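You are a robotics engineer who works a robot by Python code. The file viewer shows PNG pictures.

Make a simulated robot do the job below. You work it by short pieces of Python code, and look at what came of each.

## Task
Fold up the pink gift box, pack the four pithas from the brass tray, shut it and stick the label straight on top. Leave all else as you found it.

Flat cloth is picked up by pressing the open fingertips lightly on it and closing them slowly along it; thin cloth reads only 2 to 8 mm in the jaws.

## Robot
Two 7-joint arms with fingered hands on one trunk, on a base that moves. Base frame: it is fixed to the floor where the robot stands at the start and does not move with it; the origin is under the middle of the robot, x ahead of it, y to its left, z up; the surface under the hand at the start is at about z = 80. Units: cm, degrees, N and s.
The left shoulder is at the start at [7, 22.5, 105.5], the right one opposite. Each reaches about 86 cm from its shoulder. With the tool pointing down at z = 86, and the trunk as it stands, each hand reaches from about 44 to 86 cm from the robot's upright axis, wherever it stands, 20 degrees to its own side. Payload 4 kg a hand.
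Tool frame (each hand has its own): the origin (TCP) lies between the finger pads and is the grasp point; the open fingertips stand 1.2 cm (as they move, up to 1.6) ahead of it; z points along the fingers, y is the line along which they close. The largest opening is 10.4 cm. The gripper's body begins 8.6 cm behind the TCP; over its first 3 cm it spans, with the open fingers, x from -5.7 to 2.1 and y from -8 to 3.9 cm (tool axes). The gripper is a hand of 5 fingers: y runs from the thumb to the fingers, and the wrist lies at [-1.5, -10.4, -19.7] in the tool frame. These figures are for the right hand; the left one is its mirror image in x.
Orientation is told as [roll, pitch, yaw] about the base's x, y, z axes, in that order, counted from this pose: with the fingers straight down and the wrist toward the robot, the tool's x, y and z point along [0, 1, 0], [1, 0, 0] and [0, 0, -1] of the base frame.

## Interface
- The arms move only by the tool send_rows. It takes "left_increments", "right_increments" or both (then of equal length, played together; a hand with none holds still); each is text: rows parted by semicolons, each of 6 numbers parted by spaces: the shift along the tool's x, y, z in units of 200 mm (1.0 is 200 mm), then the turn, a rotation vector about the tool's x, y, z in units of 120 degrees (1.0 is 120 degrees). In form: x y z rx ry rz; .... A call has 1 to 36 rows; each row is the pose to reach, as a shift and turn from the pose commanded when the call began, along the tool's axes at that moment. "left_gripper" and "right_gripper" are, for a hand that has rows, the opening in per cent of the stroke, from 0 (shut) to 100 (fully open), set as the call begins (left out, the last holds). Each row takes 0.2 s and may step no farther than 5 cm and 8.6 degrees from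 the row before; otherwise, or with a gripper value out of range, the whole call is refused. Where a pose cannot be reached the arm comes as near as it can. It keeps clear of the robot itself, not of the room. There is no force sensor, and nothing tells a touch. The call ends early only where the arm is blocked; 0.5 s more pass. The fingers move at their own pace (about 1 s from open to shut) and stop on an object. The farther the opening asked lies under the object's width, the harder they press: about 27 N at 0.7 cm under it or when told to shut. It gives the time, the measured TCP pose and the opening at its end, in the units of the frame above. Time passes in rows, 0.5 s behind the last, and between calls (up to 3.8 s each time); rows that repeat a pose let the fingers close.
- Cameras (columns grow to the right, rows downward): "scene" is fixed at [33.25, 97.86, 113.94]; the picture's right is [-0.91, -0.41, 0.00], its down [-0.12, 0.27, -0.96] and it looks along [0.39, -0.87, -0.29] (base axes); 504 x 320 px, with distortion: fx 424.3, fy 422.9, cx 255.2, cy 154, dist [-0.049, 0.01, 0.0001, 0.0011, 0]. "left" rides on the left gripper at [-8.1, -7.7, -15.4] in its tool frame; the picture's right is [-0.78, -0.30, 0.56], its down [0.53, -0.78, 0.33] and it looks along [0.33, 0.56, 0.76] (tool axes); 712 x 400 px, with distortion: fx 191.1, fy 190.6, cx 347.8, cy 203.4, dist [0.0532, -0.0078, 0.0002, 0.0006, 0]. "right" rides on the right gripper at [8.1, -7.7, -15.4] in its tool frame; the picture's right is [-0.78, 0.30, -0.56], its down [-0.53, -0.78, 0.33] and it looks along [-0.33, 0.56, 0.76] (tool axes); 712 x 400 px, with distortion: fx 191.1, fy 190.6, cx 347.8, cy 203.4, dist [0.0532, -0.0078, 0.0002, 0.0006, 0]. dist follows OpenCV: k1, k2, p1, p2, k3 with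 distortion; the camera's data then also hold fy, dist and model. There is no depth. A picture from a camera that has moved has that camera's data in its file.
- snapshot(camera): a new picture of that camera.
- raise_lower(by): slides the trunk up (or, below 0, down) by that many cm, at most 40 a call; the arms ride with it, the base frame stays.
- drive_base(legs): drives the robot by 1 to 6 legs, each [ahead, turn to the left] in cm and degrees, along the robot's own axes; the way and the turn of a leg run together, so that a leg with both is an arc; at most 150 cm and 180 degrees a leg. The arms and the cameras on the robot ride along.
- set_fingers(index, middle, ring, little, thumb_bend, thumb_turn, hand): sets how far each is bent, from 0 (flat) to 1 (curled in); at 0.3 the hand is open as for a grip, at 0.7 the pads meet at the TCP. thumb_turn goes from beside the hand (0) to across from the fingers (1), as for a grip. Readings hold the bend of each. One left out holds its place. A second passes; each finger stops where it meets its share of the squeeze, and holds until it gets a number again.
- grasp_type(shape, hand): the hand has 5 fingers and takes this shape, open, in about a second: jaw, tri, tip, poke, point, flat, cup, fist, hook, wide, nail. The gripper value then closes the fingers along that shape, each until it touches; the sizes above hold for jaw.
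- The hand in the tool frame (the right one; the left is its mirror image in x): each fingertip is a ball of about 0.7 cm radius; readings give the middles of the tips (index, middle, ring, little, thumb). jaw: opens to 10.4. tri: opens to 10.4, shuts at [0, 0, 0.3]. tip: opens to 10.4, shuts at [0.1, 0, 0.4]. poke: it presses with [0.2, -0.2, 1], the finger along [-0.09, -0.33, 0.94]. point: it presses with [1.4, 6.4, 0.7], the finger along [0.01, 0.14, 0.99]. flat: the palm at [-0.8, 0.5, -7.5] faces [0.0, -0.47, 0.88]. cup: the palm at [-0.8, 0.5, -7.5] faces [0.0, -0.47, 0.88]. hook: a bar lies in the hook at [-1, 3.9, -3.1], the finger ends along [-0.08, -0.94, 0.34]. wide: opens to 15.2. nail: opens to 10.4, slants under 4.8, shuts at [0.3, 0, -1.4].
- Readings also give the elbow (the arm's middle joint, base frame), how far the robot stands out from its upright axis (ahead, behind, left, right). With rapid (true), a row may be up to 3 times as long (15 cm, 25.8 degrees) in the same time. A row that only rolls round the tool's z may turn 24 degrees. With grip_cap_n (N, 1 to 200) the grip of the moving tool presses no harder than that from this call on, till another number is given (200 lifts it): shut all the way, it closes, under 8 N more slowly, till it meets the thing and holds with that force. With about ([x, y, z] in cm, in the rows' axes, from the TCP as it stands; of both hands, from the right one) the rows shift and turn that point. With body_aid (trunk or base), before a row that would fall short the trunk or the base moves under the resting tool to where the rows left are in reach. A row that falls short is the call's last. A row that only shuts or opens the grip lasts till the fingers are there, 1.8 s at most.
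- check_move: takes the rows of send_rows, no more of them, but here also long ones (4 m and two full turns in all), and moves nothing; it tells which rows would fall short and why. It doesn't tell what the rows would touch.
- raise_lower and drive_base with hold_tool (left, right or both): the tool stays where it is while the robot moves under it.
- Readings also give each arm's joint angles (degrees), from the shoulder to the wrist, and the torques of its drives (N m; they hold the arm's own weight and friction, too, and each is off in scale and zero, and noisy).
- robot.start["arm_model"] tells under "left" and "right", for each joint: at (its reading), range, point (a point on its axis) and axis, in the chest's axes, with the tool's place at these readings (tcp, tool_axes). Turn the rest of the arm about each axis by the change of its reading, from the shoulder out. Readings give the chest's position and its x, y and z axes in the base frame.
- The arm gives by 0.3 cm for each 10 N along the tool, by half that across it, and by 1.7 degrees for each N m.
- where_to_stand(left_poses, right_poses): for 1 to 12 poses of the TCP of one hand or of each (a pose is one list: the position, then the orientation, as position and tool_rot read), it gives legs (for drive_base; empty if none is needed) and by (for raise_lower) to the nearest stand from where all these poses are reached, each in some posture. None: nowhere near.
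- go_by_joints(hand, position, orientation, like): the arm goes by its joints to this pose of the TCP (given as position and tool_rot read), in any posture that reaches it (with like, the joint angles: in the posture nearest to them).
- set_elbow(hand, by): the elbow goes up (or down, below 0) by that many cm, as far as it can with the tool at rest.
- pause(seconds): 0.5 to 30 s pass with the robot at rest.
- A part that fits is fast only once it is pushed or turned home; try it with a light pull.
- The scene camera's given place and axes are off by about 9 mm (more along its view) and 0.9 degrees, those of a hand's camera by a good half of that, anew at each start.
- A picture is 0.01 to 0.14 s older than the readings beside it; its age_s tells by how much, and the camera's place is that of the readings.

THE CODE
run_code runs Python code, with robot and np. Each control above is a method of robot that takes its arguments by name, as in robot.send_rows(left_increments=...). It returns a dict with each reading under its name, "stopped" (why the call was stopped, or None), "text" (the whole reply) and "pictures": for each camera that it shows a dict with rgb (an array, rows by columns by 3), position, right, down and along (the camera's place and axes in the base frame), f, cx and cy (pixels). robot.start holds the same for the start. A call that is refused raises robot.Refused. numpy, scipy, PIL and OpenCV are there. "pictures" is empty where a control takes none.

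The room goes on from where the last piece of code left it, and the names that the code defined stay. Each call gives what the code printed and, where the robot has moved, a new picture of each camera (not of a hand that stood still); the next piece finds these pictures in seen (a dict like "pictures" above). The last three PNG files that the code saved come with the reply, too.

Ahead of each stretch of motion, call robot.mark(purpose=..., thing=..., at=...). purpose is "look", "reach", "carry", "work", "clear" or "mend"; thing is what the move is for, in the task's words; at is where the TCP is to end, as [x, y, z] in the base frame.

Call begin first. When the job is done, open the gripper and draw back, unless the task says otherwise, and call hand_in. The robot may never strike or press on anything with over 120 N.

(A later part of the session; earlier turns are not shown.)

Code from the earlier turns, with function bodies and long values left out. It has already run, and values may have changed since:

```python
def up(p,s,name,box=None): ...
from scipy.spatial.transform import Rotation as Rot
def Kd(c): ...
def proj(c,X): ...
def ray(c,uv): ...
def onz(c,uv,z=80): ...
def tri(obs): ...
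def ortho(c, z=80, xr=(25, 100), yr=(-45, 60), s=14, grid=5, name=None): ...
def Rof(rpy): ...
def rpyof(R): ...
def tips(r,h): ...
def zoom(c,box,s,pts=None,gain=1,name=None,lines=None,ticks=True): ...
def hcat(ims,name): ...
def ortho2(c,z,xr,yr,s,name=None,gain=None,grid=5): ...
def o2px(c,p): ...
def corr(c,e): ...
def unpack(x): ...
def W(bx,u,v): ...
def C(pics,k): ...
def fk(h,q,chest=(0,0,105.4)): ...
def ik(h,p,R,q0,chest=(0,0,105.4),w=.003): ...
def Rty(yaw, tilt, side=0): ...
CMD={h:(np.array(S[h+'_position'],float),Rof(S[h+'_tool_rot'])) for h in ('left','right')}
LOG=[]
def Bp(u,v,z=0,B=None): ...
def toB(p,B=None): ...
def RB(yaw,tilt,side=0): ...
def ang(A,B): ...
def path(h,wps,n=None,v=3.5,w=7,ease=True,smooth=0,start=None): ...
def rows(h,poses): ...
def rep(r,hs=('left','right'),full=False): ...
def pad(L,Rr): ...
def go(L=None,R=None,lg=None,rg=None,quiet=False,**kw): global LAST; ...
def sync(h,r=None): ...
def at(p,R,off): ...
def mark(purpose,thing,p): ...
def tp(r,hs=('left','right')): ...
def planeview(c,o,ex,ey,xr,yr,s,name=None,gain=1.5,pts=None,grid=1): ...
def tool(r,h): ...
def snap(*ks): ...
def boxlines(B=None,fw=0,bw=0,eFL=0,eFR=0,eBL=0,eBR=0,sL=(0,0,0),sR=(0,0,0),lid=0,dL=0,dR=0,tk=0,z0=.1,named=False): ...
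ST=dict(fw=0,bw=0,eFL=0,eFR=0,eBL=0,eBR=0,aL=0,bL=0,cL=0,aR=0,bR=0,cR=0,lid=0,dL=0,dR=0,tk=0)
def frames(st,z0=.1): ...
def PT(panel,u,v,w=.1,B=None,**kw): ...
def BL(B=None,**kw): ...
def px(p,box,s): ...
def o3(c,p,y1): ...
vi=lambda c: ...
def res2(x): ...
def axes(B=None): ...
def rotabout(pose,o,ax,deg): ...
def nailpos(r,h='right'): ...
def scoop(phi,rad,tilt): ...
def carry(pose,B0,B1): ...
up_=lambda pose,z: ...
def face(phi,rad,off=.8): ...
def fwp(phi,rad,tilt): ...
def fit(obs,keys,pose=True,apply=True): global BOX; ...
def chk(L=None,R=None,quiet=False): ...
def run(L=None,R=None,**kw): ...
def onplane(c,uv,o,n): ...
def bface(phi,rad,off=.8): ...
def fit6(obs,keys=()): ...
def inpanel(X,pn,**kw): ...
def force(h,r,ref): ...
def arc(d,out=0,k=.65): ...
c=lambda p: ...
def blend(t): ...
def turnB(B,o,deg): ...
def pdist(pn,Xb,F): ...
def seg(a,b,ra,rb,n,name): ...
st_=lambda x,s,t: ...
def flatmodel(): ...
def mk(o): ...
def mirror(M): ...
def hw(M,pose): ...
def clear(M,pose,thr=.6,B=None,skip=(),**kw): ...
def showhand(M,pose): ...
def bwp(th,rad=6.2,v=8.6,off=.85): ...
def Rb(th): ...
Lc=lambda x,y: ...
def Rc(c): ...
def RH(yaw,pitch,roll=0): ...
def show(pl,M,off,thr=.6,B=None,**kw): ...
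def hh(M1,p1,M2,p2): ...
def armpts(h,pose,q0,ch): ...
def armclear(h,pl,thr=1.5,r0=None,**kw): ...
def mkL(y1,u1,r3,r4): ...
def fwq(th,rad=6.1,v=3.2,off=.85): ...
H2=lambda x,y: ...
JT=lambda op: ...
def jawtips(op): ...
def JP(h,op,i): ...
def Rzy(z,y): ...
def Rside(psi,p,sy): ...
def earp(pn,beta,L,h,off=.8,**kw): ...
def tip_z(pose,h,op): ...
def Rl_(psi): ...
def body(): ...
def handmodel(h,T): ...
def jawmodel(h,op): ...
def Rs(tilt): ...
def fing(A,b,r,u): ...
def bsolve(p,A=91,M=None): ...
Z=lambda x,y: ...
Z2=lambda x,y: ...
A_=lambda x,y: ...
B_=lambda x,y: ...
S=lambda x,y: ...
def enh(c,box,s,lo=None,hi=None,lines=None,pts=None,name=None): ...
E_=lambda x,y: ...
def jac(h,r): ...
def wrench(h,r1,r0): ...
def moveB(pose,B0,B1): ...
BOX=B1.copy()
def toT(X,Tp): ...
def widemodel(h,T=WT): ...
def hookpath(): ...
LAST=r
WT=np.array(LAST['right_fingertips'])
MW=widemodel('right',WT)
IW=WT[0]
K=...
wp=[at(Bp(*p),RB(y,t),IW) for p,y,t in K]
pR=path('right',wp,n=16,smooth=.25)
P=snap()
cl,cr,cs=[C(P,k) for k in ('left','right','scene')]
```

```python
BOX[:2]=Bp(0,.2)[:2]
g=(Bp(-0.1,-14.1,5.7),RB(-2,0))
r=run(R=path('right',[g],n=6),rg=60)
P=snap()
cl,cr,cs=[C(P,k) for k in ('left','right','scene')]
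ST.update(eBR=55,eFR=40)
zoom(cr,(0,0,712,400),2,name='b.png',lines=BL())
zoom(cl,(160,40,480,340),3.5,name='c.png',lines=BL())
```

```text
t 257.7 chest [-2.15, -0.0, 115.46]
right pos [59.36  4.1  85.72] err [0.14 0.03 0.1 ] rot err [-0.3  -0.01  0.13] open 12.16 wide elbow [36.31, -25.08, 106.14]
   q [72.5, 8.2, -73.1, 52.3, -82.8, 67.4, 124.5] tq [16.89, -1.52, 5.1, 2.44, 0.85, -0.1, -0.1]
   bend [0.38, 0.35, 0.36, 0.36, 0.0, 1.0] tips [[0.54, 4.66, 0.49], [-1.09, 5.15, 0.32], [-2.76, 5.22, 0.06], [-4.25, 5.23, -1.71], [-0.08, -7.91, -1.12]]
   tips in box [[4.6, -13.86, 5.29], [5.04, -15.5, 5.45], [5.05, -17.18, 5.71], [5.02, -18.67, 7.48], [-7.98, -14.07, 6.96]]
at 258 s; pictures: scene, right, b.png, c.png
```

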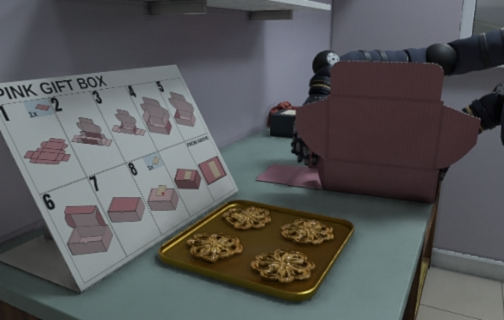

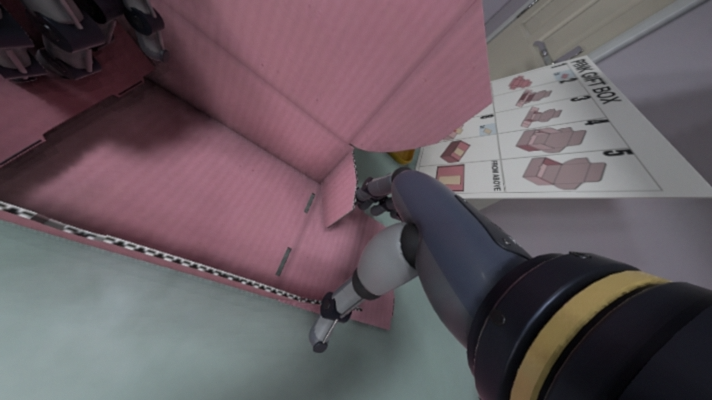

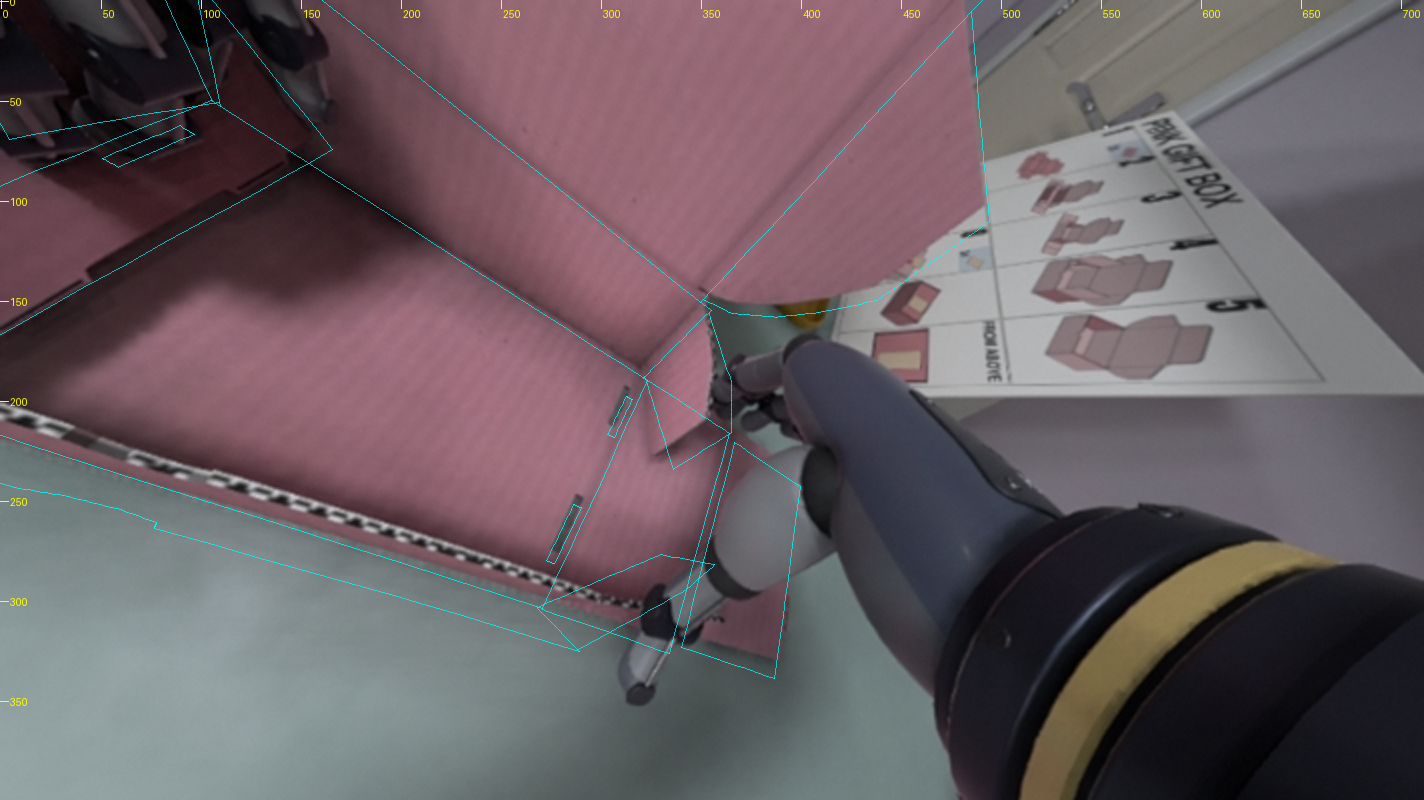

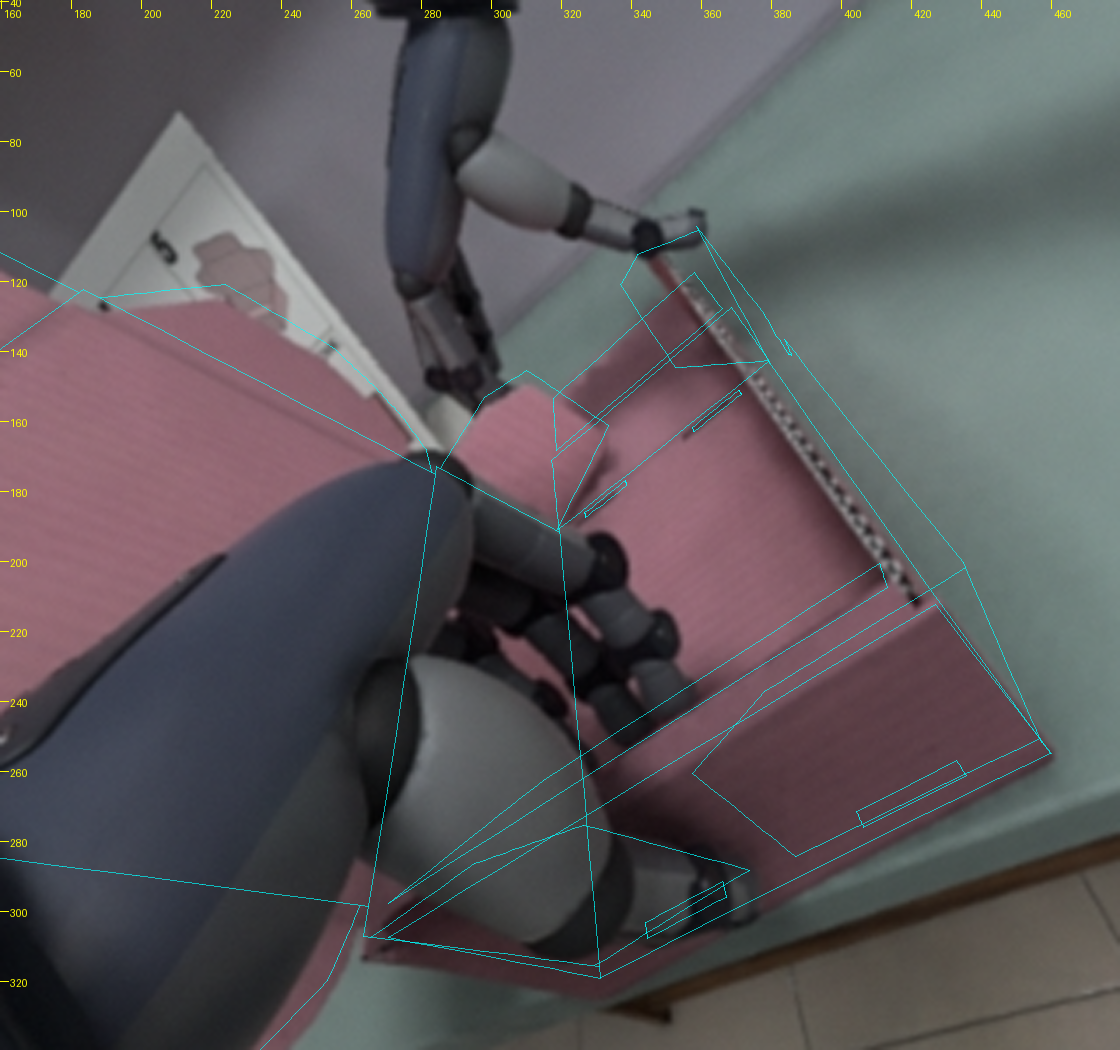

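```python
mark('mend','left inner wall of the box',CMD['left'][0])
r=robot.set_fingers(index=0.58,middle=0.58,ring=0.58,thumb_bend=0.43,hand='left');LAST=r;LOG.append(r)
rep(r,['left'])
th=np.array(r['left_fingertips'][4]);pth=CMD['left'][0]+CMD['left'][1]@th
Rn=CMD['left'][1]@Rty(0,0).T@Rty(0,10)
r=run(L=path('left',[at(pth,Rn,th)],n=4))
rep(r,['right'])
P=snap()
cl,cr,cs=[C(P,k) for k in ('left','right','scene')]
ST.update(eBR=62,eFR=3,fw=92,bw=85)
zoom(cr,(0,0,712,400),2,name='b.png',lines=BL())
zoom(cl,(160,40,480,340),3.5,name='c.png',lines=BL())
```

```text
t 259.0 chest [-2.14, 0.01, 115.45]
left pos [37.11  3.45 85.  ] err [-0.16  0.3   0.04] rot err [0.19 0.1  0.25] open 5.94 fingers elbow [13.71, 29.34, 84.41]
   q [14.3, 15.2, -59.7, 134.8, -26.5, -101.3, 52.5] tq [6.94, -2.27, 2.82, 5.97, -1.0, 0.76, 0.19]
   bend [0.58, 0.51, 0.57, 0.5, 0.41, 0.99] tips [[-1.47, 2.34, 0.17], [0.99, 2.93, 0.69], [2.92, 2.22, 0.12], [4.34, 3.65, -1.23], [-0.02, -5.04, 0.27]]
   tips in box [[-1.12, 5.76, 5.54], [1.31, 4.97, 5.21], [3.27, 5.74, 5.57], [4.65, 4.67, 7.26], [0.59, 12.79, 3.46]]
t 261.1 chest [-2.14, 0.01, 115.45]
left pos [36.54  3.37 85.91] err [-0.38  0.22  0.14] rot err [-0.   0.3  0. ] open 5.42 fingers elbow [12.51, 31.02, 84.55]
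   q [12.1, 18.3, -66.2, 136.0, -39.1, -95.9, 56.7] tq [5.93, -2.65, 2.35, 6.31, -1.16, 0.74, 0.19]
   bend [0.59, 0.64, 0.57, 0.5, 0.45, 0.97] tips [[-1.33, 2.23, 0.26], [0.88, 1.38, 0.48], [2.92, 2.22, 0.12], [4.34, 3.65, -1.23], [-0.45, -4.57, 0.39]]
   tips in box [[-1.03, 6.51, 6.71], [1.2, 7.09, 6.15], [3.22, 6.41, 6.83], [4.61, 5.64, 8.67], [0.09, 12.56, 3.68]]
t 261.1 chest [-2.14, 0.01, 115.45]
right pos [59.38  4.12 85.7 ] err [0.16 0.05 0.08] rot err [-0.5  -0.01  0.23] open 12.1 wide elbow [36.31, -25.08, 106.14]
   q [72.5, 8.1, -73.2, 52.1, -82.9, 67.5, 124.4] tq [16.36, -1.05, 5.25, 1.83, 0.97, -0.01, -0.11]
   bend [0.38, 0.35, 0.38, 0.39, 0.0, 1.0] tips [[0.59, 4.75, 0.52], [-1.09, 5.15, 0.32], [-2.78, 4.88, 0.17], [-4.36, 4.92, -1.47], [-0.12, -7.95, -1.17]]
   tips in box [[4.71, -13.82, 5.22], [5.06, -15.52, 5.42], [4.74, -17.2, 5.57], [4.74, -18.78, 7.21], [-7.99, -14.14, 7.02]]
at 262 s; pictures: scene, left, b.png, c.png
```

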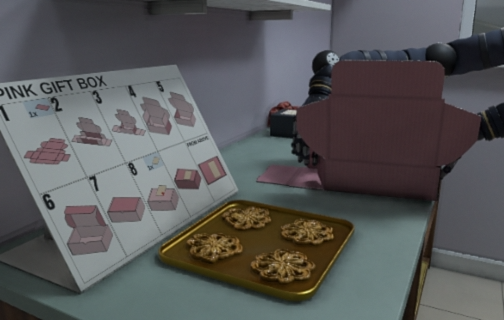

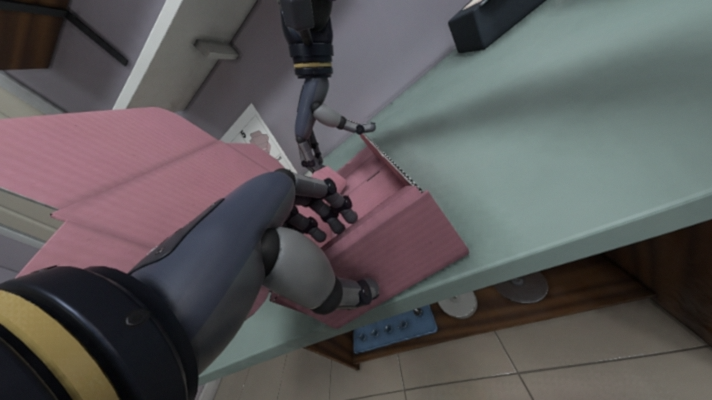

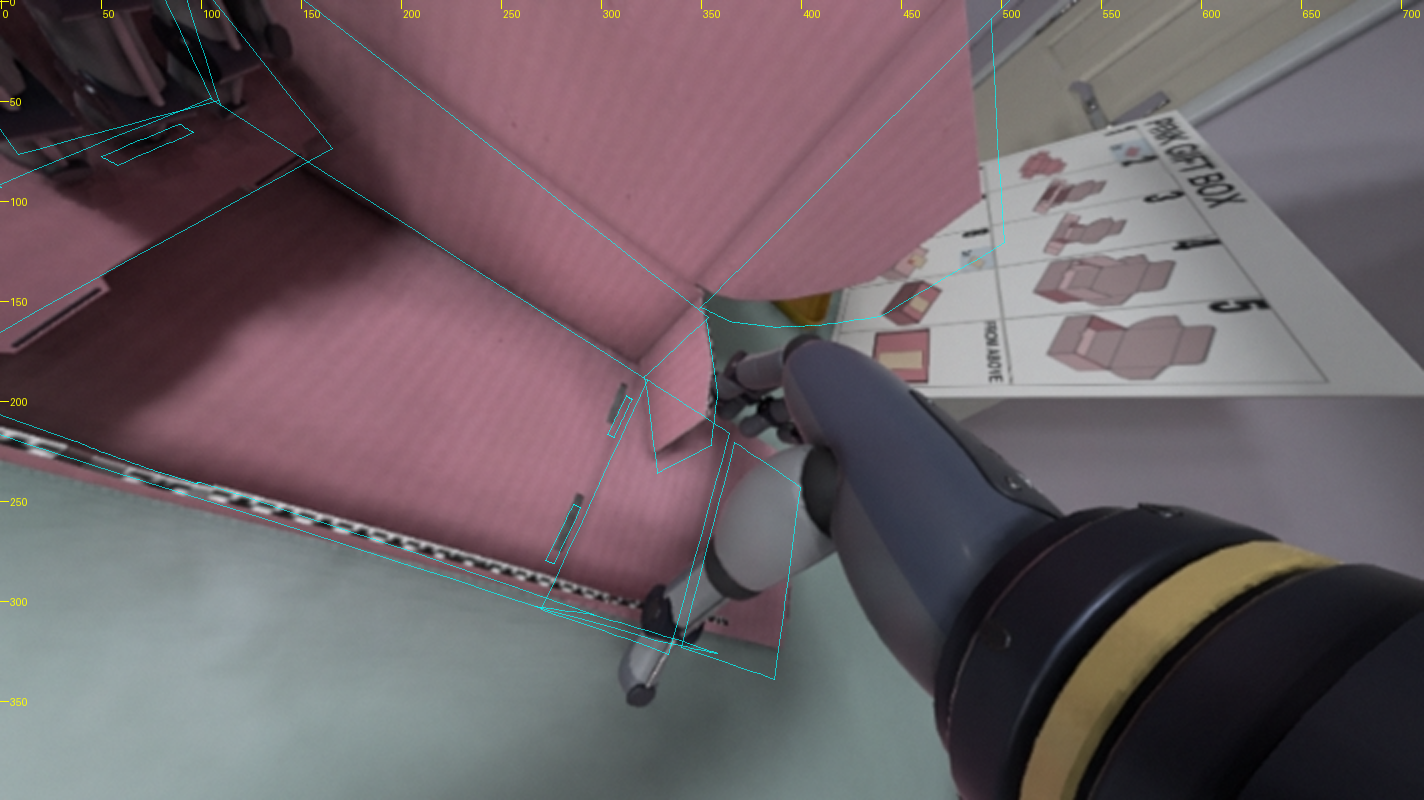

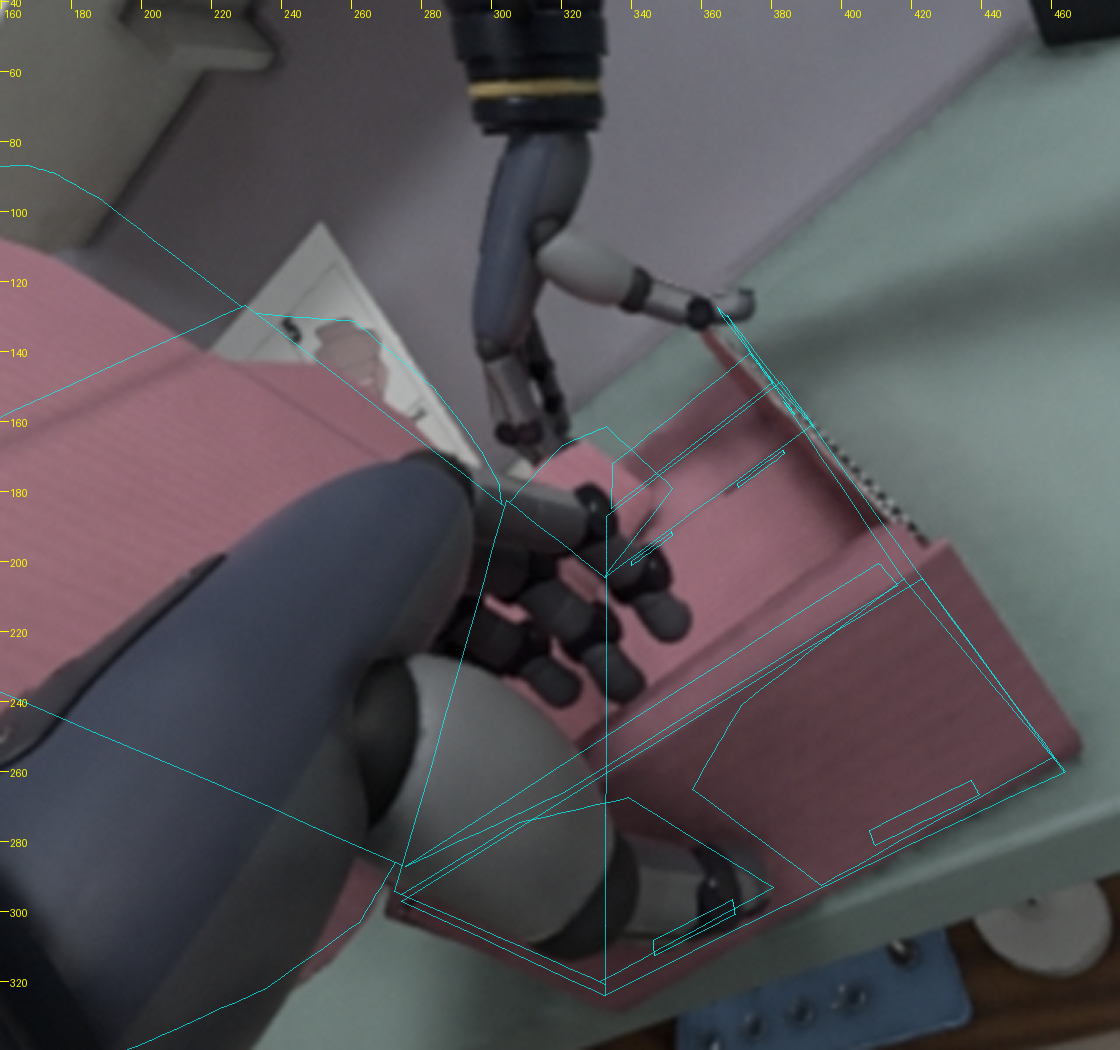

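```python
enh(cs,(250,85,490,210),6,name='a.png')
enh(cr,(260,130,410,335),6,name='b.png')
enh(cl,(260,120,480,340),5,name='c.png')
```

```text
at 262 s; pictures: a.png, b.png, c.png
```

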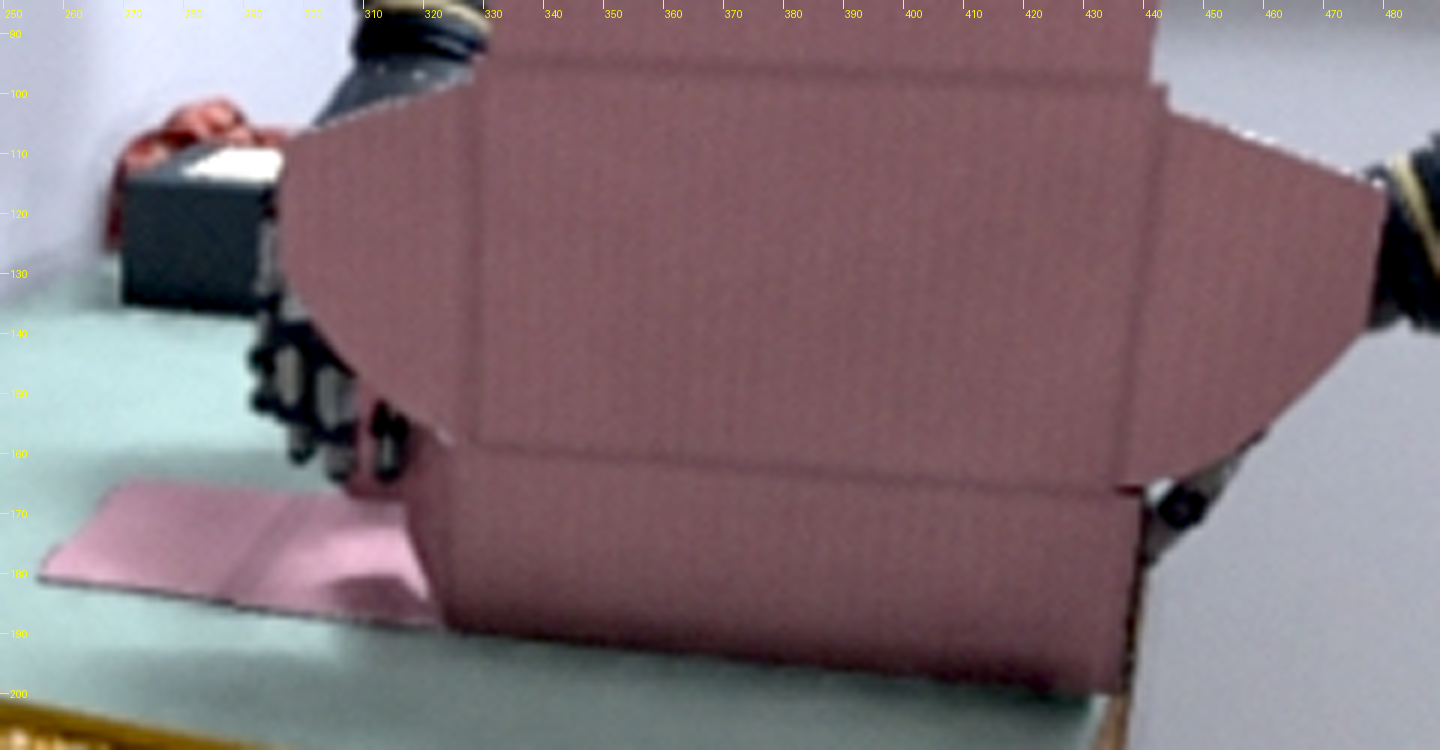

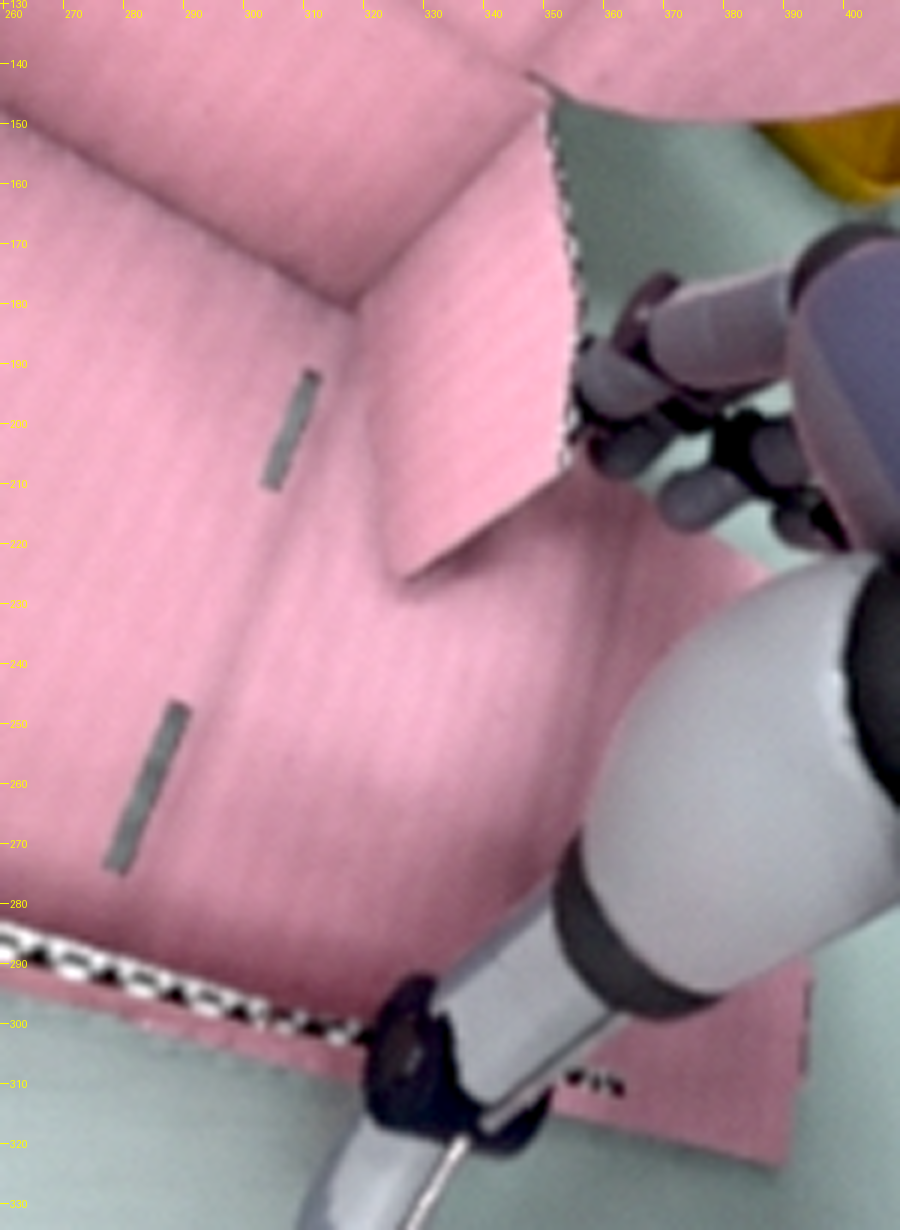

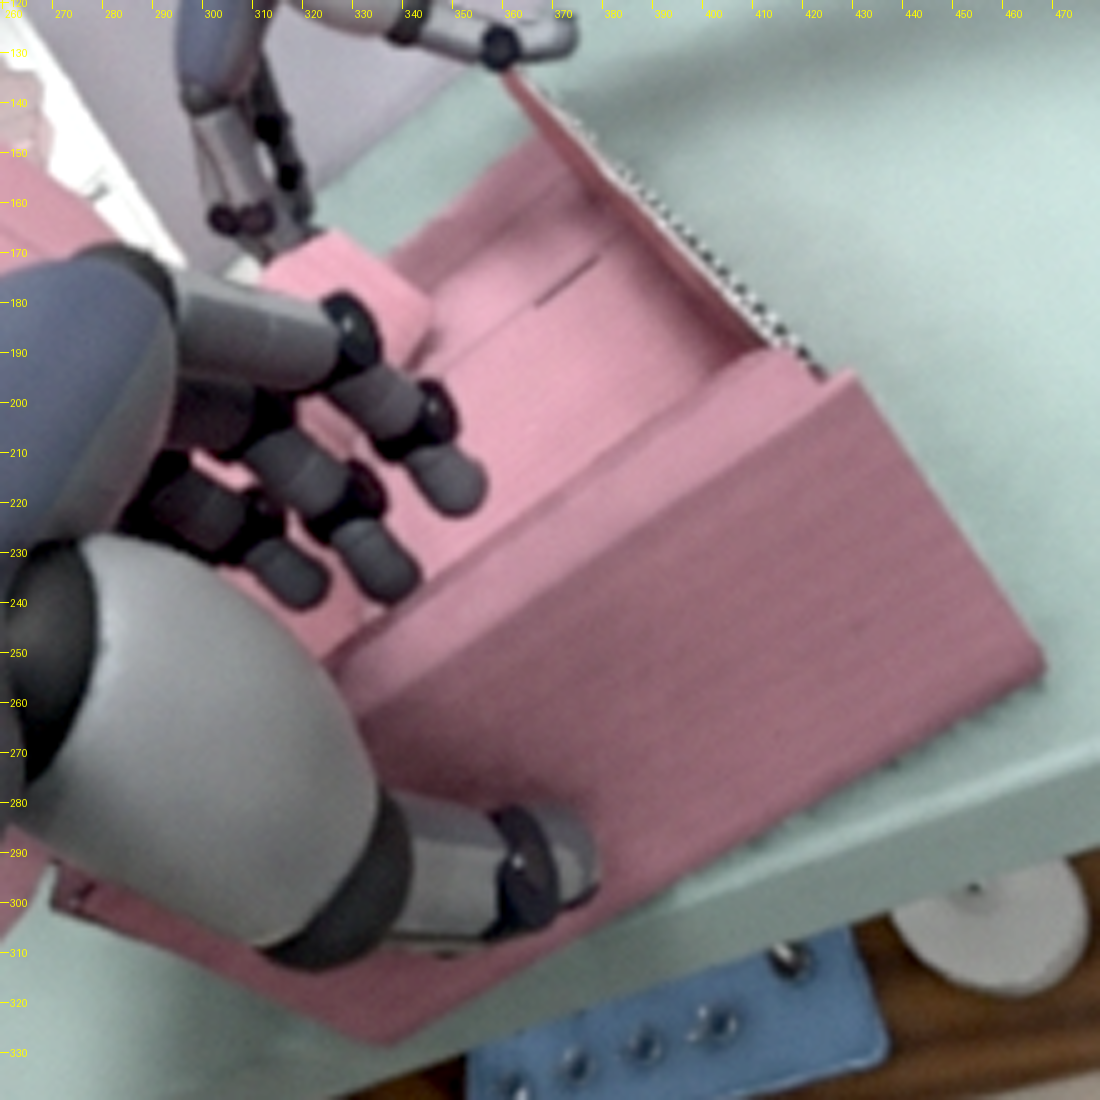

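```python
obs=[(cs,'iwR',(6.6,-27.15),(255.7,181)),(cs,'iwR',(-6.6,-27.15),(269.5,164.3)),(cs,'base',(7.25,-11.28,0),(323.5,189.5)),(cs,'base',(7.25,11.5,0),(436,200.5)),(cs,'dR',(26.5,-17.1),(296,108)),(cs,'dL',(26.5,17.1),(480.5,115.5)),(cs,'lid',(28.8,10.55),(444,98.5)),(cs,'lid',(28.8,-10.55),(328.5,94)),(cs,'bw',(14.72,11.28),(439.5,166)),
(cr,'base',(5.3,-11,.15),(311.5,191)),(cr,'base',(2.3,-11,.15),(304.3,211)),(cr,'base',(-2.3,-11,.15),(289.5,246.5)),(cr,'base',(-5.3,-11,.15),(278,275)),(cr,'iwR',(-6.6,-27.15),(390,324)),(cr,'bw',(14.72,-11.28),(350.5,145)),(cr,'bw',(14.74,-10.55),(347,141.5)),(cr,'eBR',(7.45,-18.05),(327,226)),(cr,'eBR',(13,-18.05),(354,206.5)),(cr,'dR',(26.5,-17.1),(483,0)),
(cl,'base',(-7.25,11.68,0),(468.5,254)),(cl,'base',(7.25,11.68,0),(336,329)),(cl,'base',(-5.3,-11,.15),(379,170.5)),(cl,'base',(-2.3,-11,.15),(366.5,180.5)),(cl,'lid',(28.8,-10.55),(218,139.5)),(cl,'bw',(14.72,11.28),(269,301)),(cl,'owL',(-7.25,19.17,0),(430,193.5)),(cl,'eBR',(13,-18.05),(326,165.5)),
(cr,'fw',((-14.72,-10),(-14.72,10)),(262,288)),(cr,'fw',((-14.72,-10),(-14.72,10)),(100,248)),(cl,'fw',((-14.72,-10),(-14.72,10)),(410,182)),(cr,'eFR',(-13,-18.05),(363,311))]
obs=[o for o in obs if not(o[1]=='dR' and o[0] is cr)]
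x=fit6(obs,['fw','bw','lid','eBR','eFR','aL'])
```

```text
[44.85  3.42 80.12  0.62 -0.09 96.51 90.68 79.64  0.07 67.75  5.25 88.24] [0.5 2.6 0.9 0.1 3.9 3.  0.9 0.6 1.7 1.3 0.4 0.8 1.3 1.5 1.7 0.5 1.  0.6 1.7 0.3 1.  0.7 0.5 0.9 0.6 1.  0.  1.9 3.4 0.1]
at 262 s; pictures: none, as the robot has not moved
```

```python
BOX=np.array([x[0],x[1],79.92,x[5]]);ST.update(fw=90.7,bw=79.6,lid=0,eBR=67.7,eFR=5,aL=89,bL=45,cL=70)
print(np.round(toB(tips(LAST,'right')),2));print(np.round(toB(tips(LAST,'left')),2))
print('left push',wrench('left',LOG[-2],LOG[-5]),[l['time_s'] for l in LOG[-6:]])
F=frames(ST)
for i,t in enumerate(toB(tips(LAST,'right'))[:3]):
    q=np.linalg.inv(F['eBR'])@np.r_[t,1];print(i,'h',q[0]-7.25,'L',-q[1]-11.28,'off',q[2])
Tp=tool(LAST,'right');print(toB(Tp[0]+Tp[1]@np.array([.3,-6.1,-2.5])), toB(PT('eFR',-14.6,-14.2)))
```

```text
[[  3.83 -14.36   5.22]
 [  4.07 -16.07   5.42]
 [  3.65 -17.73   5.57]
 [  3.55 -19.31   7.21]
 [ -8.87 -13.9    7.02]]
[[-0.65  6.29  6.71]
 [ 1.62  6.73  6.15]
 [ 3.59  5.92  6.83]
 [ 4.93  5.07  8.67]
 [ 0.84 12.25  3.68]]
left push [ 4.84  3.05  8.13 -0.47  0.47 -0.56] [248.3, 252.4, 256.1, 257.7, 259.0, 261.1]
0 h 4.416290713399373 L 5.141269726270243 off -1.1241581069319824
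1 h 4.653693870502169 L 5.600490391295546 off -2.7840244032978543
2 h 4.727001758355605 L 6.640864590890244 off -4.149215773910832
[ -6.98 -13.65   8.33] [ -6.91 -14.19   7.45]
at 262 s; pictures: none, as the robot has not moved
```

```python
mark('mend','back wall of the box',CMD['right'][0])
r=robot.set_fingers(index=0.2,hand='right');LAST=r;LOG.append(r)
print(np.round(toB(tips(r,'right')),2))
pc=Bp(-6.95,-13.8,7.5);Rz=Rot.from_euler('z',5.2,degrees=True).as_matrix()
gR=(pc+Rz@(CMD['right'][0]-pc),Rz@CMD['right'][1])
th=np.array(r['left_fingertips'][4]);pth=CMD['left'][0]+CMD['left'][1]@th+(Bp(0,.25,-.35)-Bp(0,0,0))
Rn=Rot.from_euler('z',3,degrees=True).as_matrix()@CMD['left'][1]@Rty(0,0).T@Rty(0,7)
r=run(L=path('left',[at(pth,Rn,th)],n=4),R=path('right',[gR],n=4))
r=robot.set_fingers(index=0.38,hand='right');LAST=r;LOG.append(r)
rep(r)
P=snap()
cl,cr,cs=[C(P,k) for k in ('left','right','scene')]
zoom(cs,(230,50,504,215),5,name='a.png',lines=BL(),gain=1.8)
zoom(cr,(0,0,712,400),2,name='b.png',lines=BL())
zoom(cl,(160,40,480,340),3.5,name='c.png',lines=BL())
```

```text
[[  7.08 -14.24   6.68]
 [  4.06 -16.08   5.4 ]
 [  3.63 -17.74   5.56]
 [  3.53 -19.32   7.2 ]
 [ -8.89 -13.92   7.1 ]]
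t 264.4 chest [-2.11, -0.0, 115.46]
left pos [35.95  3.43 86.24] err [-0.37  0.13  0.36] rot err [0.17 0.01 0.21] open 5.92 fingers elbow [11.26, 31.67, 84.38]
   q [10.0, 18.9, -71.2, 134.0, -51.6, -94.3, 61.5] tq [4.15, -1.62, 1.83, 6.39, -0.87, 0.38, 0.15]
   bend [0.59, 0.55, 0.57, 0.5, 0.39, 0.97] tips [[-1.25, 2.28, 0.1], [0.8, 2.42, 0.78], [2.92, 2.22, 0.12], [4.34, 3.65, -1.23], [-0.38, -5.05, 0.31]]
   tips in box [[-0.32, 6.93, 7.46], [1.7, 6.35, 6.97], [3.84, 6.78, 7.43], [5.24, 6.24, 9.34], [0.83, 12.94, 3.33]]
right pos [58.62  4.03 85.73] err [-0.05  0.    0.11] rot err [ 0.13 -0.29 -0.27] open 14.49 fingers elbow [36.44, -25.04, 105.72]
   q [72.3, 7.8, -72.6, 51.4, -81.2, 69.8, 119.1] tq [16.29, -1.11, 4.09, 1.71, 0.62, 0.29, -0.12]
   bend [0.14, 0.35, 0.38, 0.39, 0.0, 1.0] tips [[0.89, 7.97, -0.76], [-1.09, 5.15, 0.32], [-2.78, 4.88, 0.17], [-4.36, 4.92, -1.47], [-0.16, -7.96, -1.28]]
   tips in box [[7.02, -12.94, 6.58], [4.18, -14.89, 5.5], [3.89, -16.58, 5.66], [3.91, -18.15, 7.31], [-8.92, -13.81, 7.08]]
t 265.5 chest [-2.14, -0.0, 115.45]
left pos [36.04  3.44 86.16] err [-0.28  0.14  0.28] rot err [0.16 0.11 0.11] open 5.28 fingers elbow [10.74, 31.29, 84.18]
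   q [9.9, 18.9, -71.2, 134.1, -51.5, -94.4, 61.3] tq [5.74, -2.64, 2.45, 6.28, -1.31, 0.63, 0.23]
   bend [0.59, 0.61, 0.57, 0.5, 0.47, 0.96] tips [[-1.25, 2.28, 0.1], [0.91, 1.92, 0.51], [2.92, 2.22, 0.12], [4.34, 3.65, -1.23], [-0.62, -4.48, 0.29]]
   tips in box [[-0.33, 6.84, 7.38], [1.84, 6.82, 6.85], [3.84, 6.68, 7.34], [5.23, 6.14, 9.26], [0.58, 12.4, 3.58]]
right pos [58.62  4.06 85.71] err [-0.05  0.03  0.09] rot err [ 0.02 -0.2  -0.17] open 13.94 fingers elbow [36.55, -25.07, 106.04]
   q [72.3, 7.6, -72.6, 51.2, -81.2, 69.9, 119.0] tq [16.31, -0.2, 5.09, 1.92, 0.75, 0.11, -0.2]
   bend [0.2, 0.35, 0.38, 0.39, 0.0, 1.0] tips [[0.81, 7.2, -0.37], [-1.09, 5.15, 0.32], [-2.78, 4.88, 0.17], [-4.36, 4.92, -1.47], [-0.34, -8.08, -1.35]]
   tips in box [[6.28, -13.0, 6.16], [4.21, -14.89, 5.47], [3.93, -16.57, 5.63], [3.95, -18.15, 7.28], [-9.01, -14.01, 7.14]]
at 265 s; pictures: scene, right, left, a.png, b.png, c.png
```

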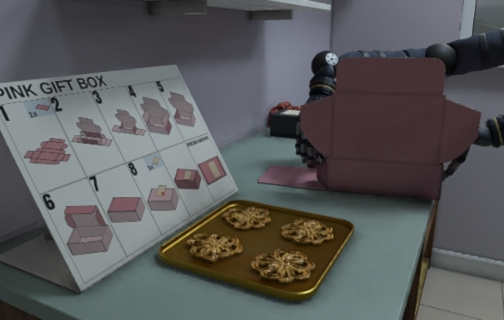

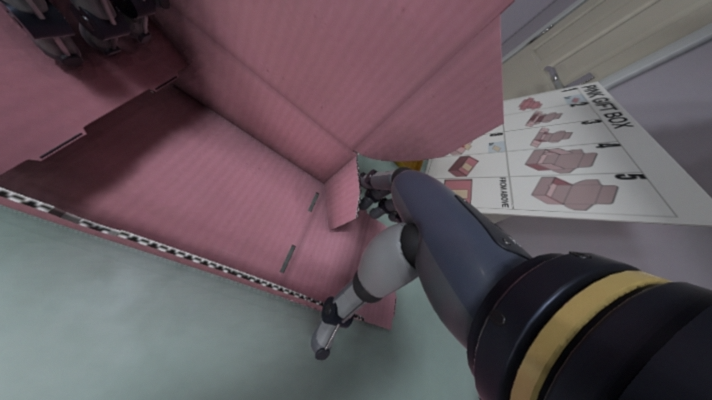

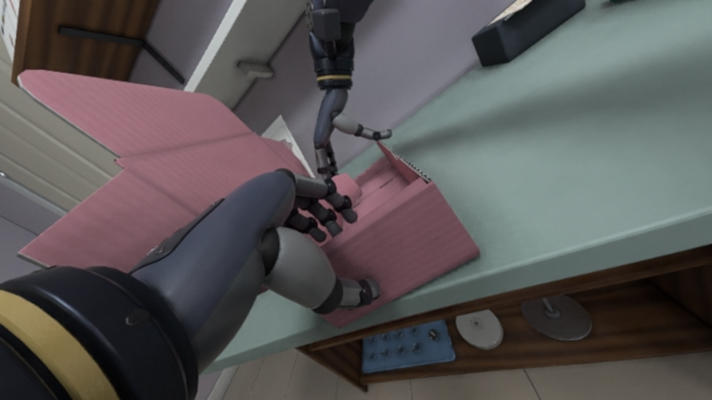

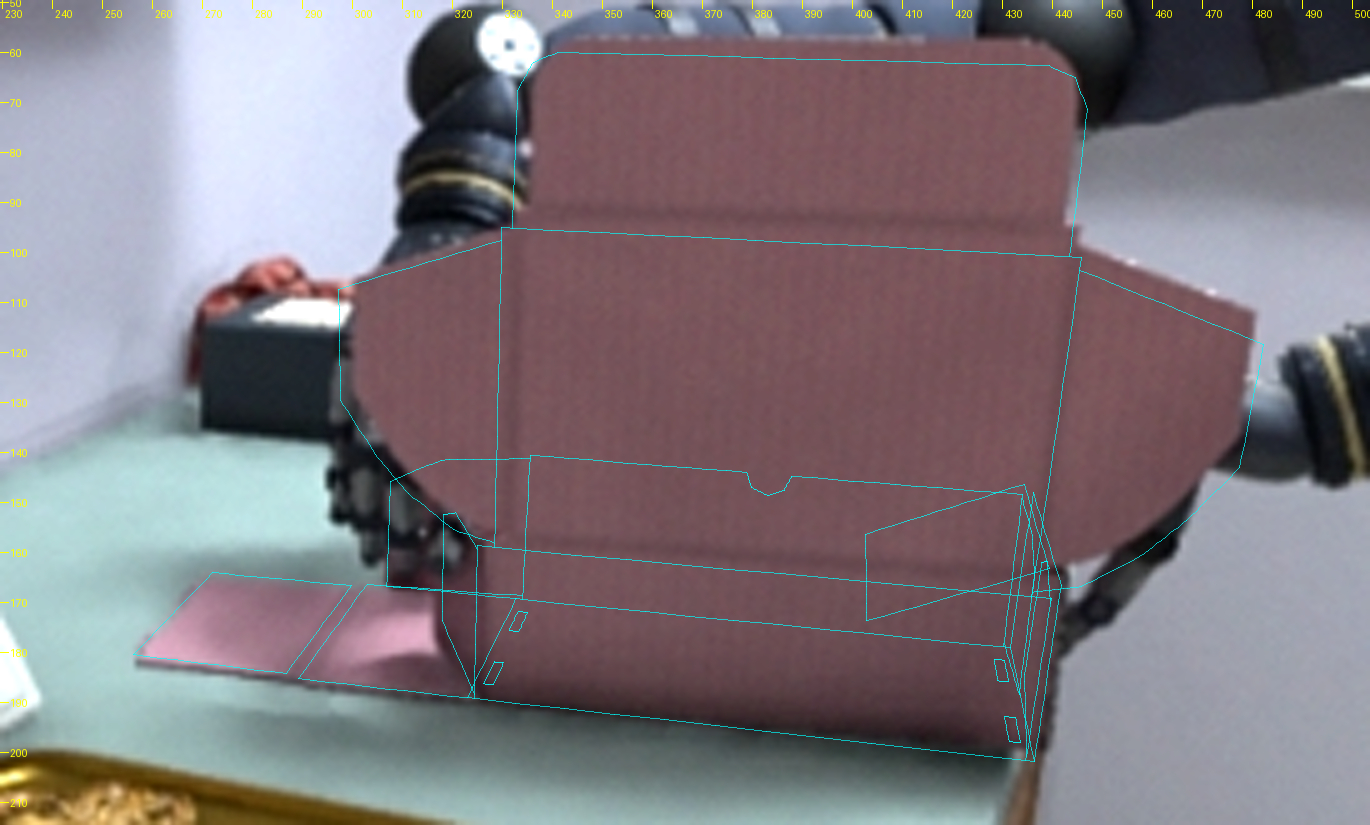

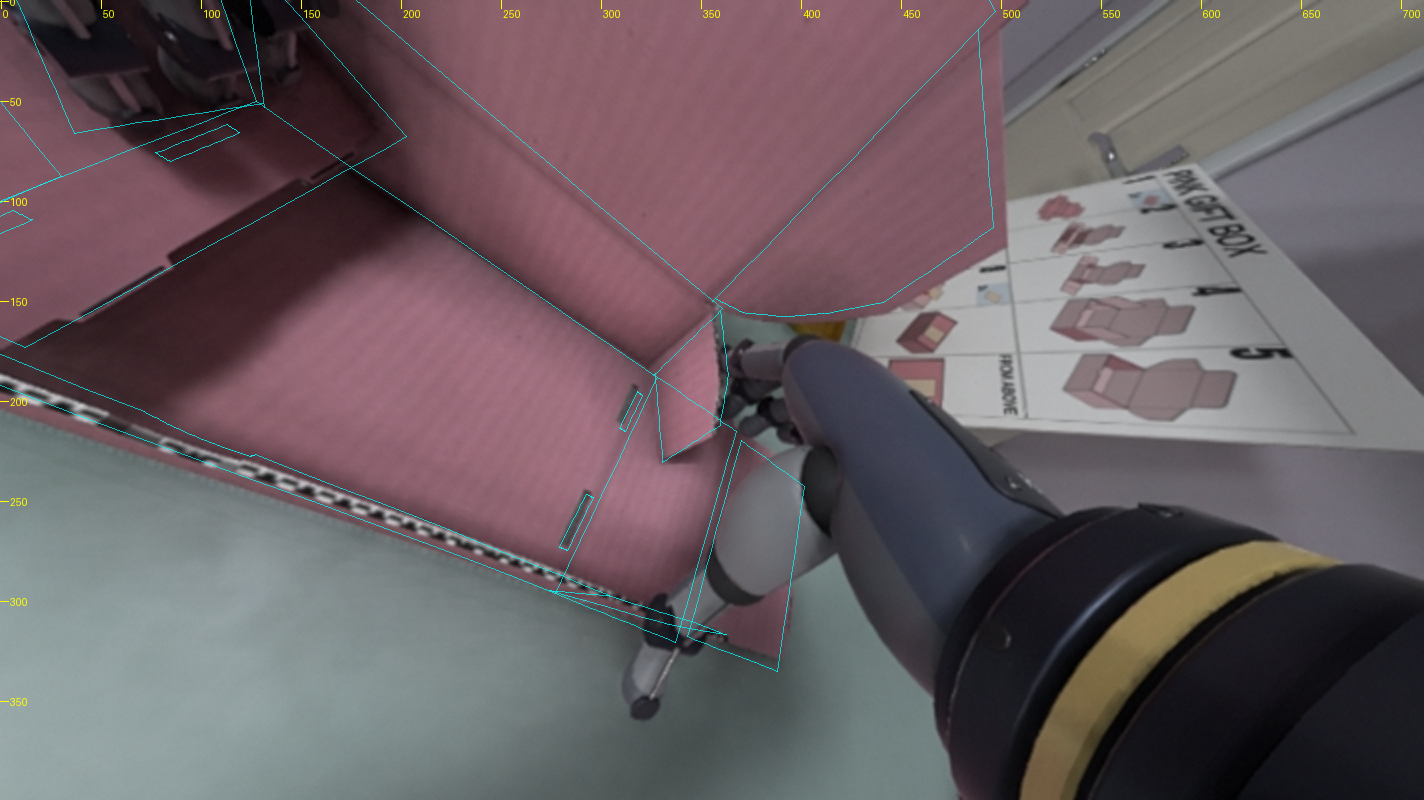

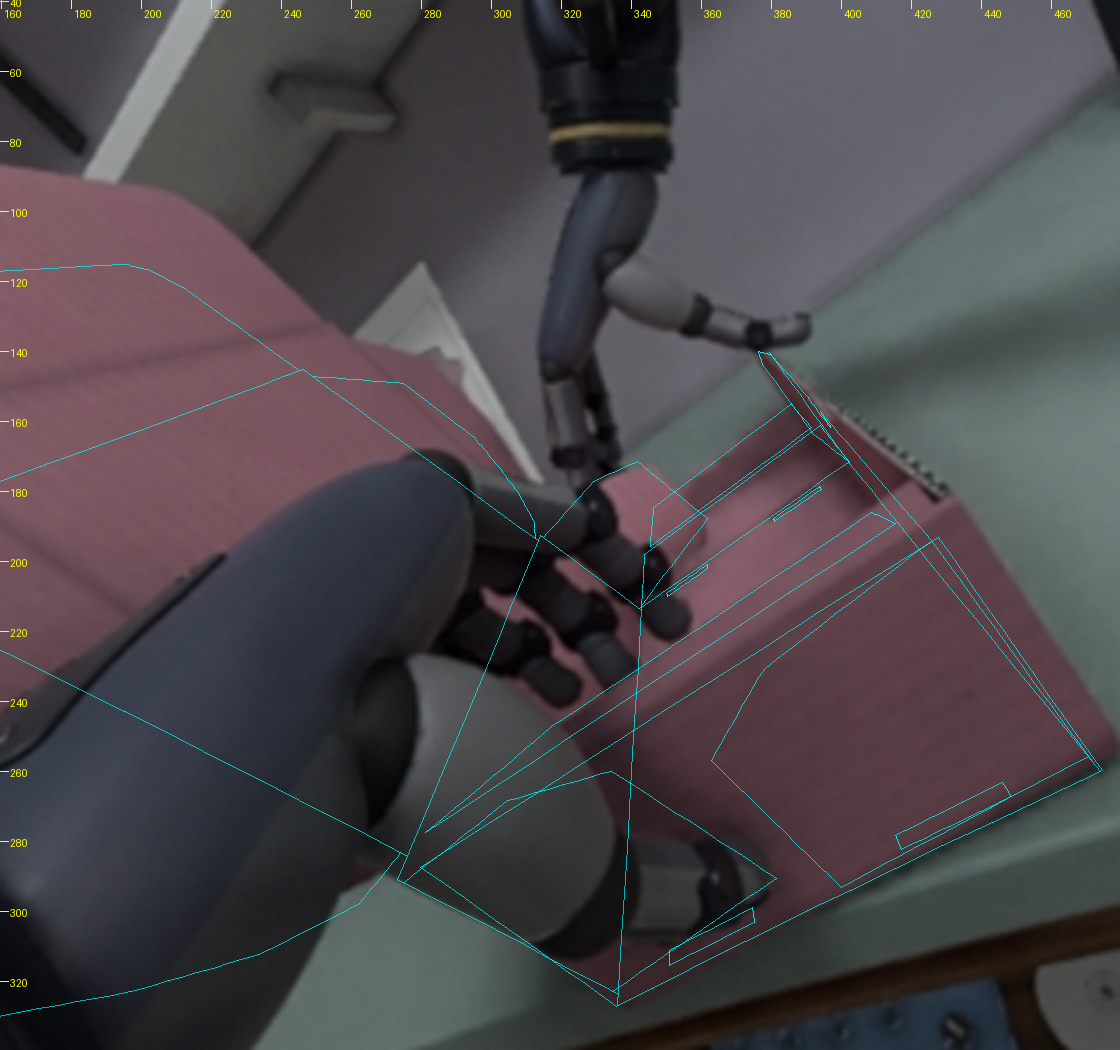

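```python
enh(cs,(250,85,490,210),6,name='a.png')
enh(cr,(260,130,410,335),6,name='b.png')
enh(cl,(240,120,490,340),5,name='c.png')
```

```text
at 265 s; pictures: a.png, b.png, c.png
```

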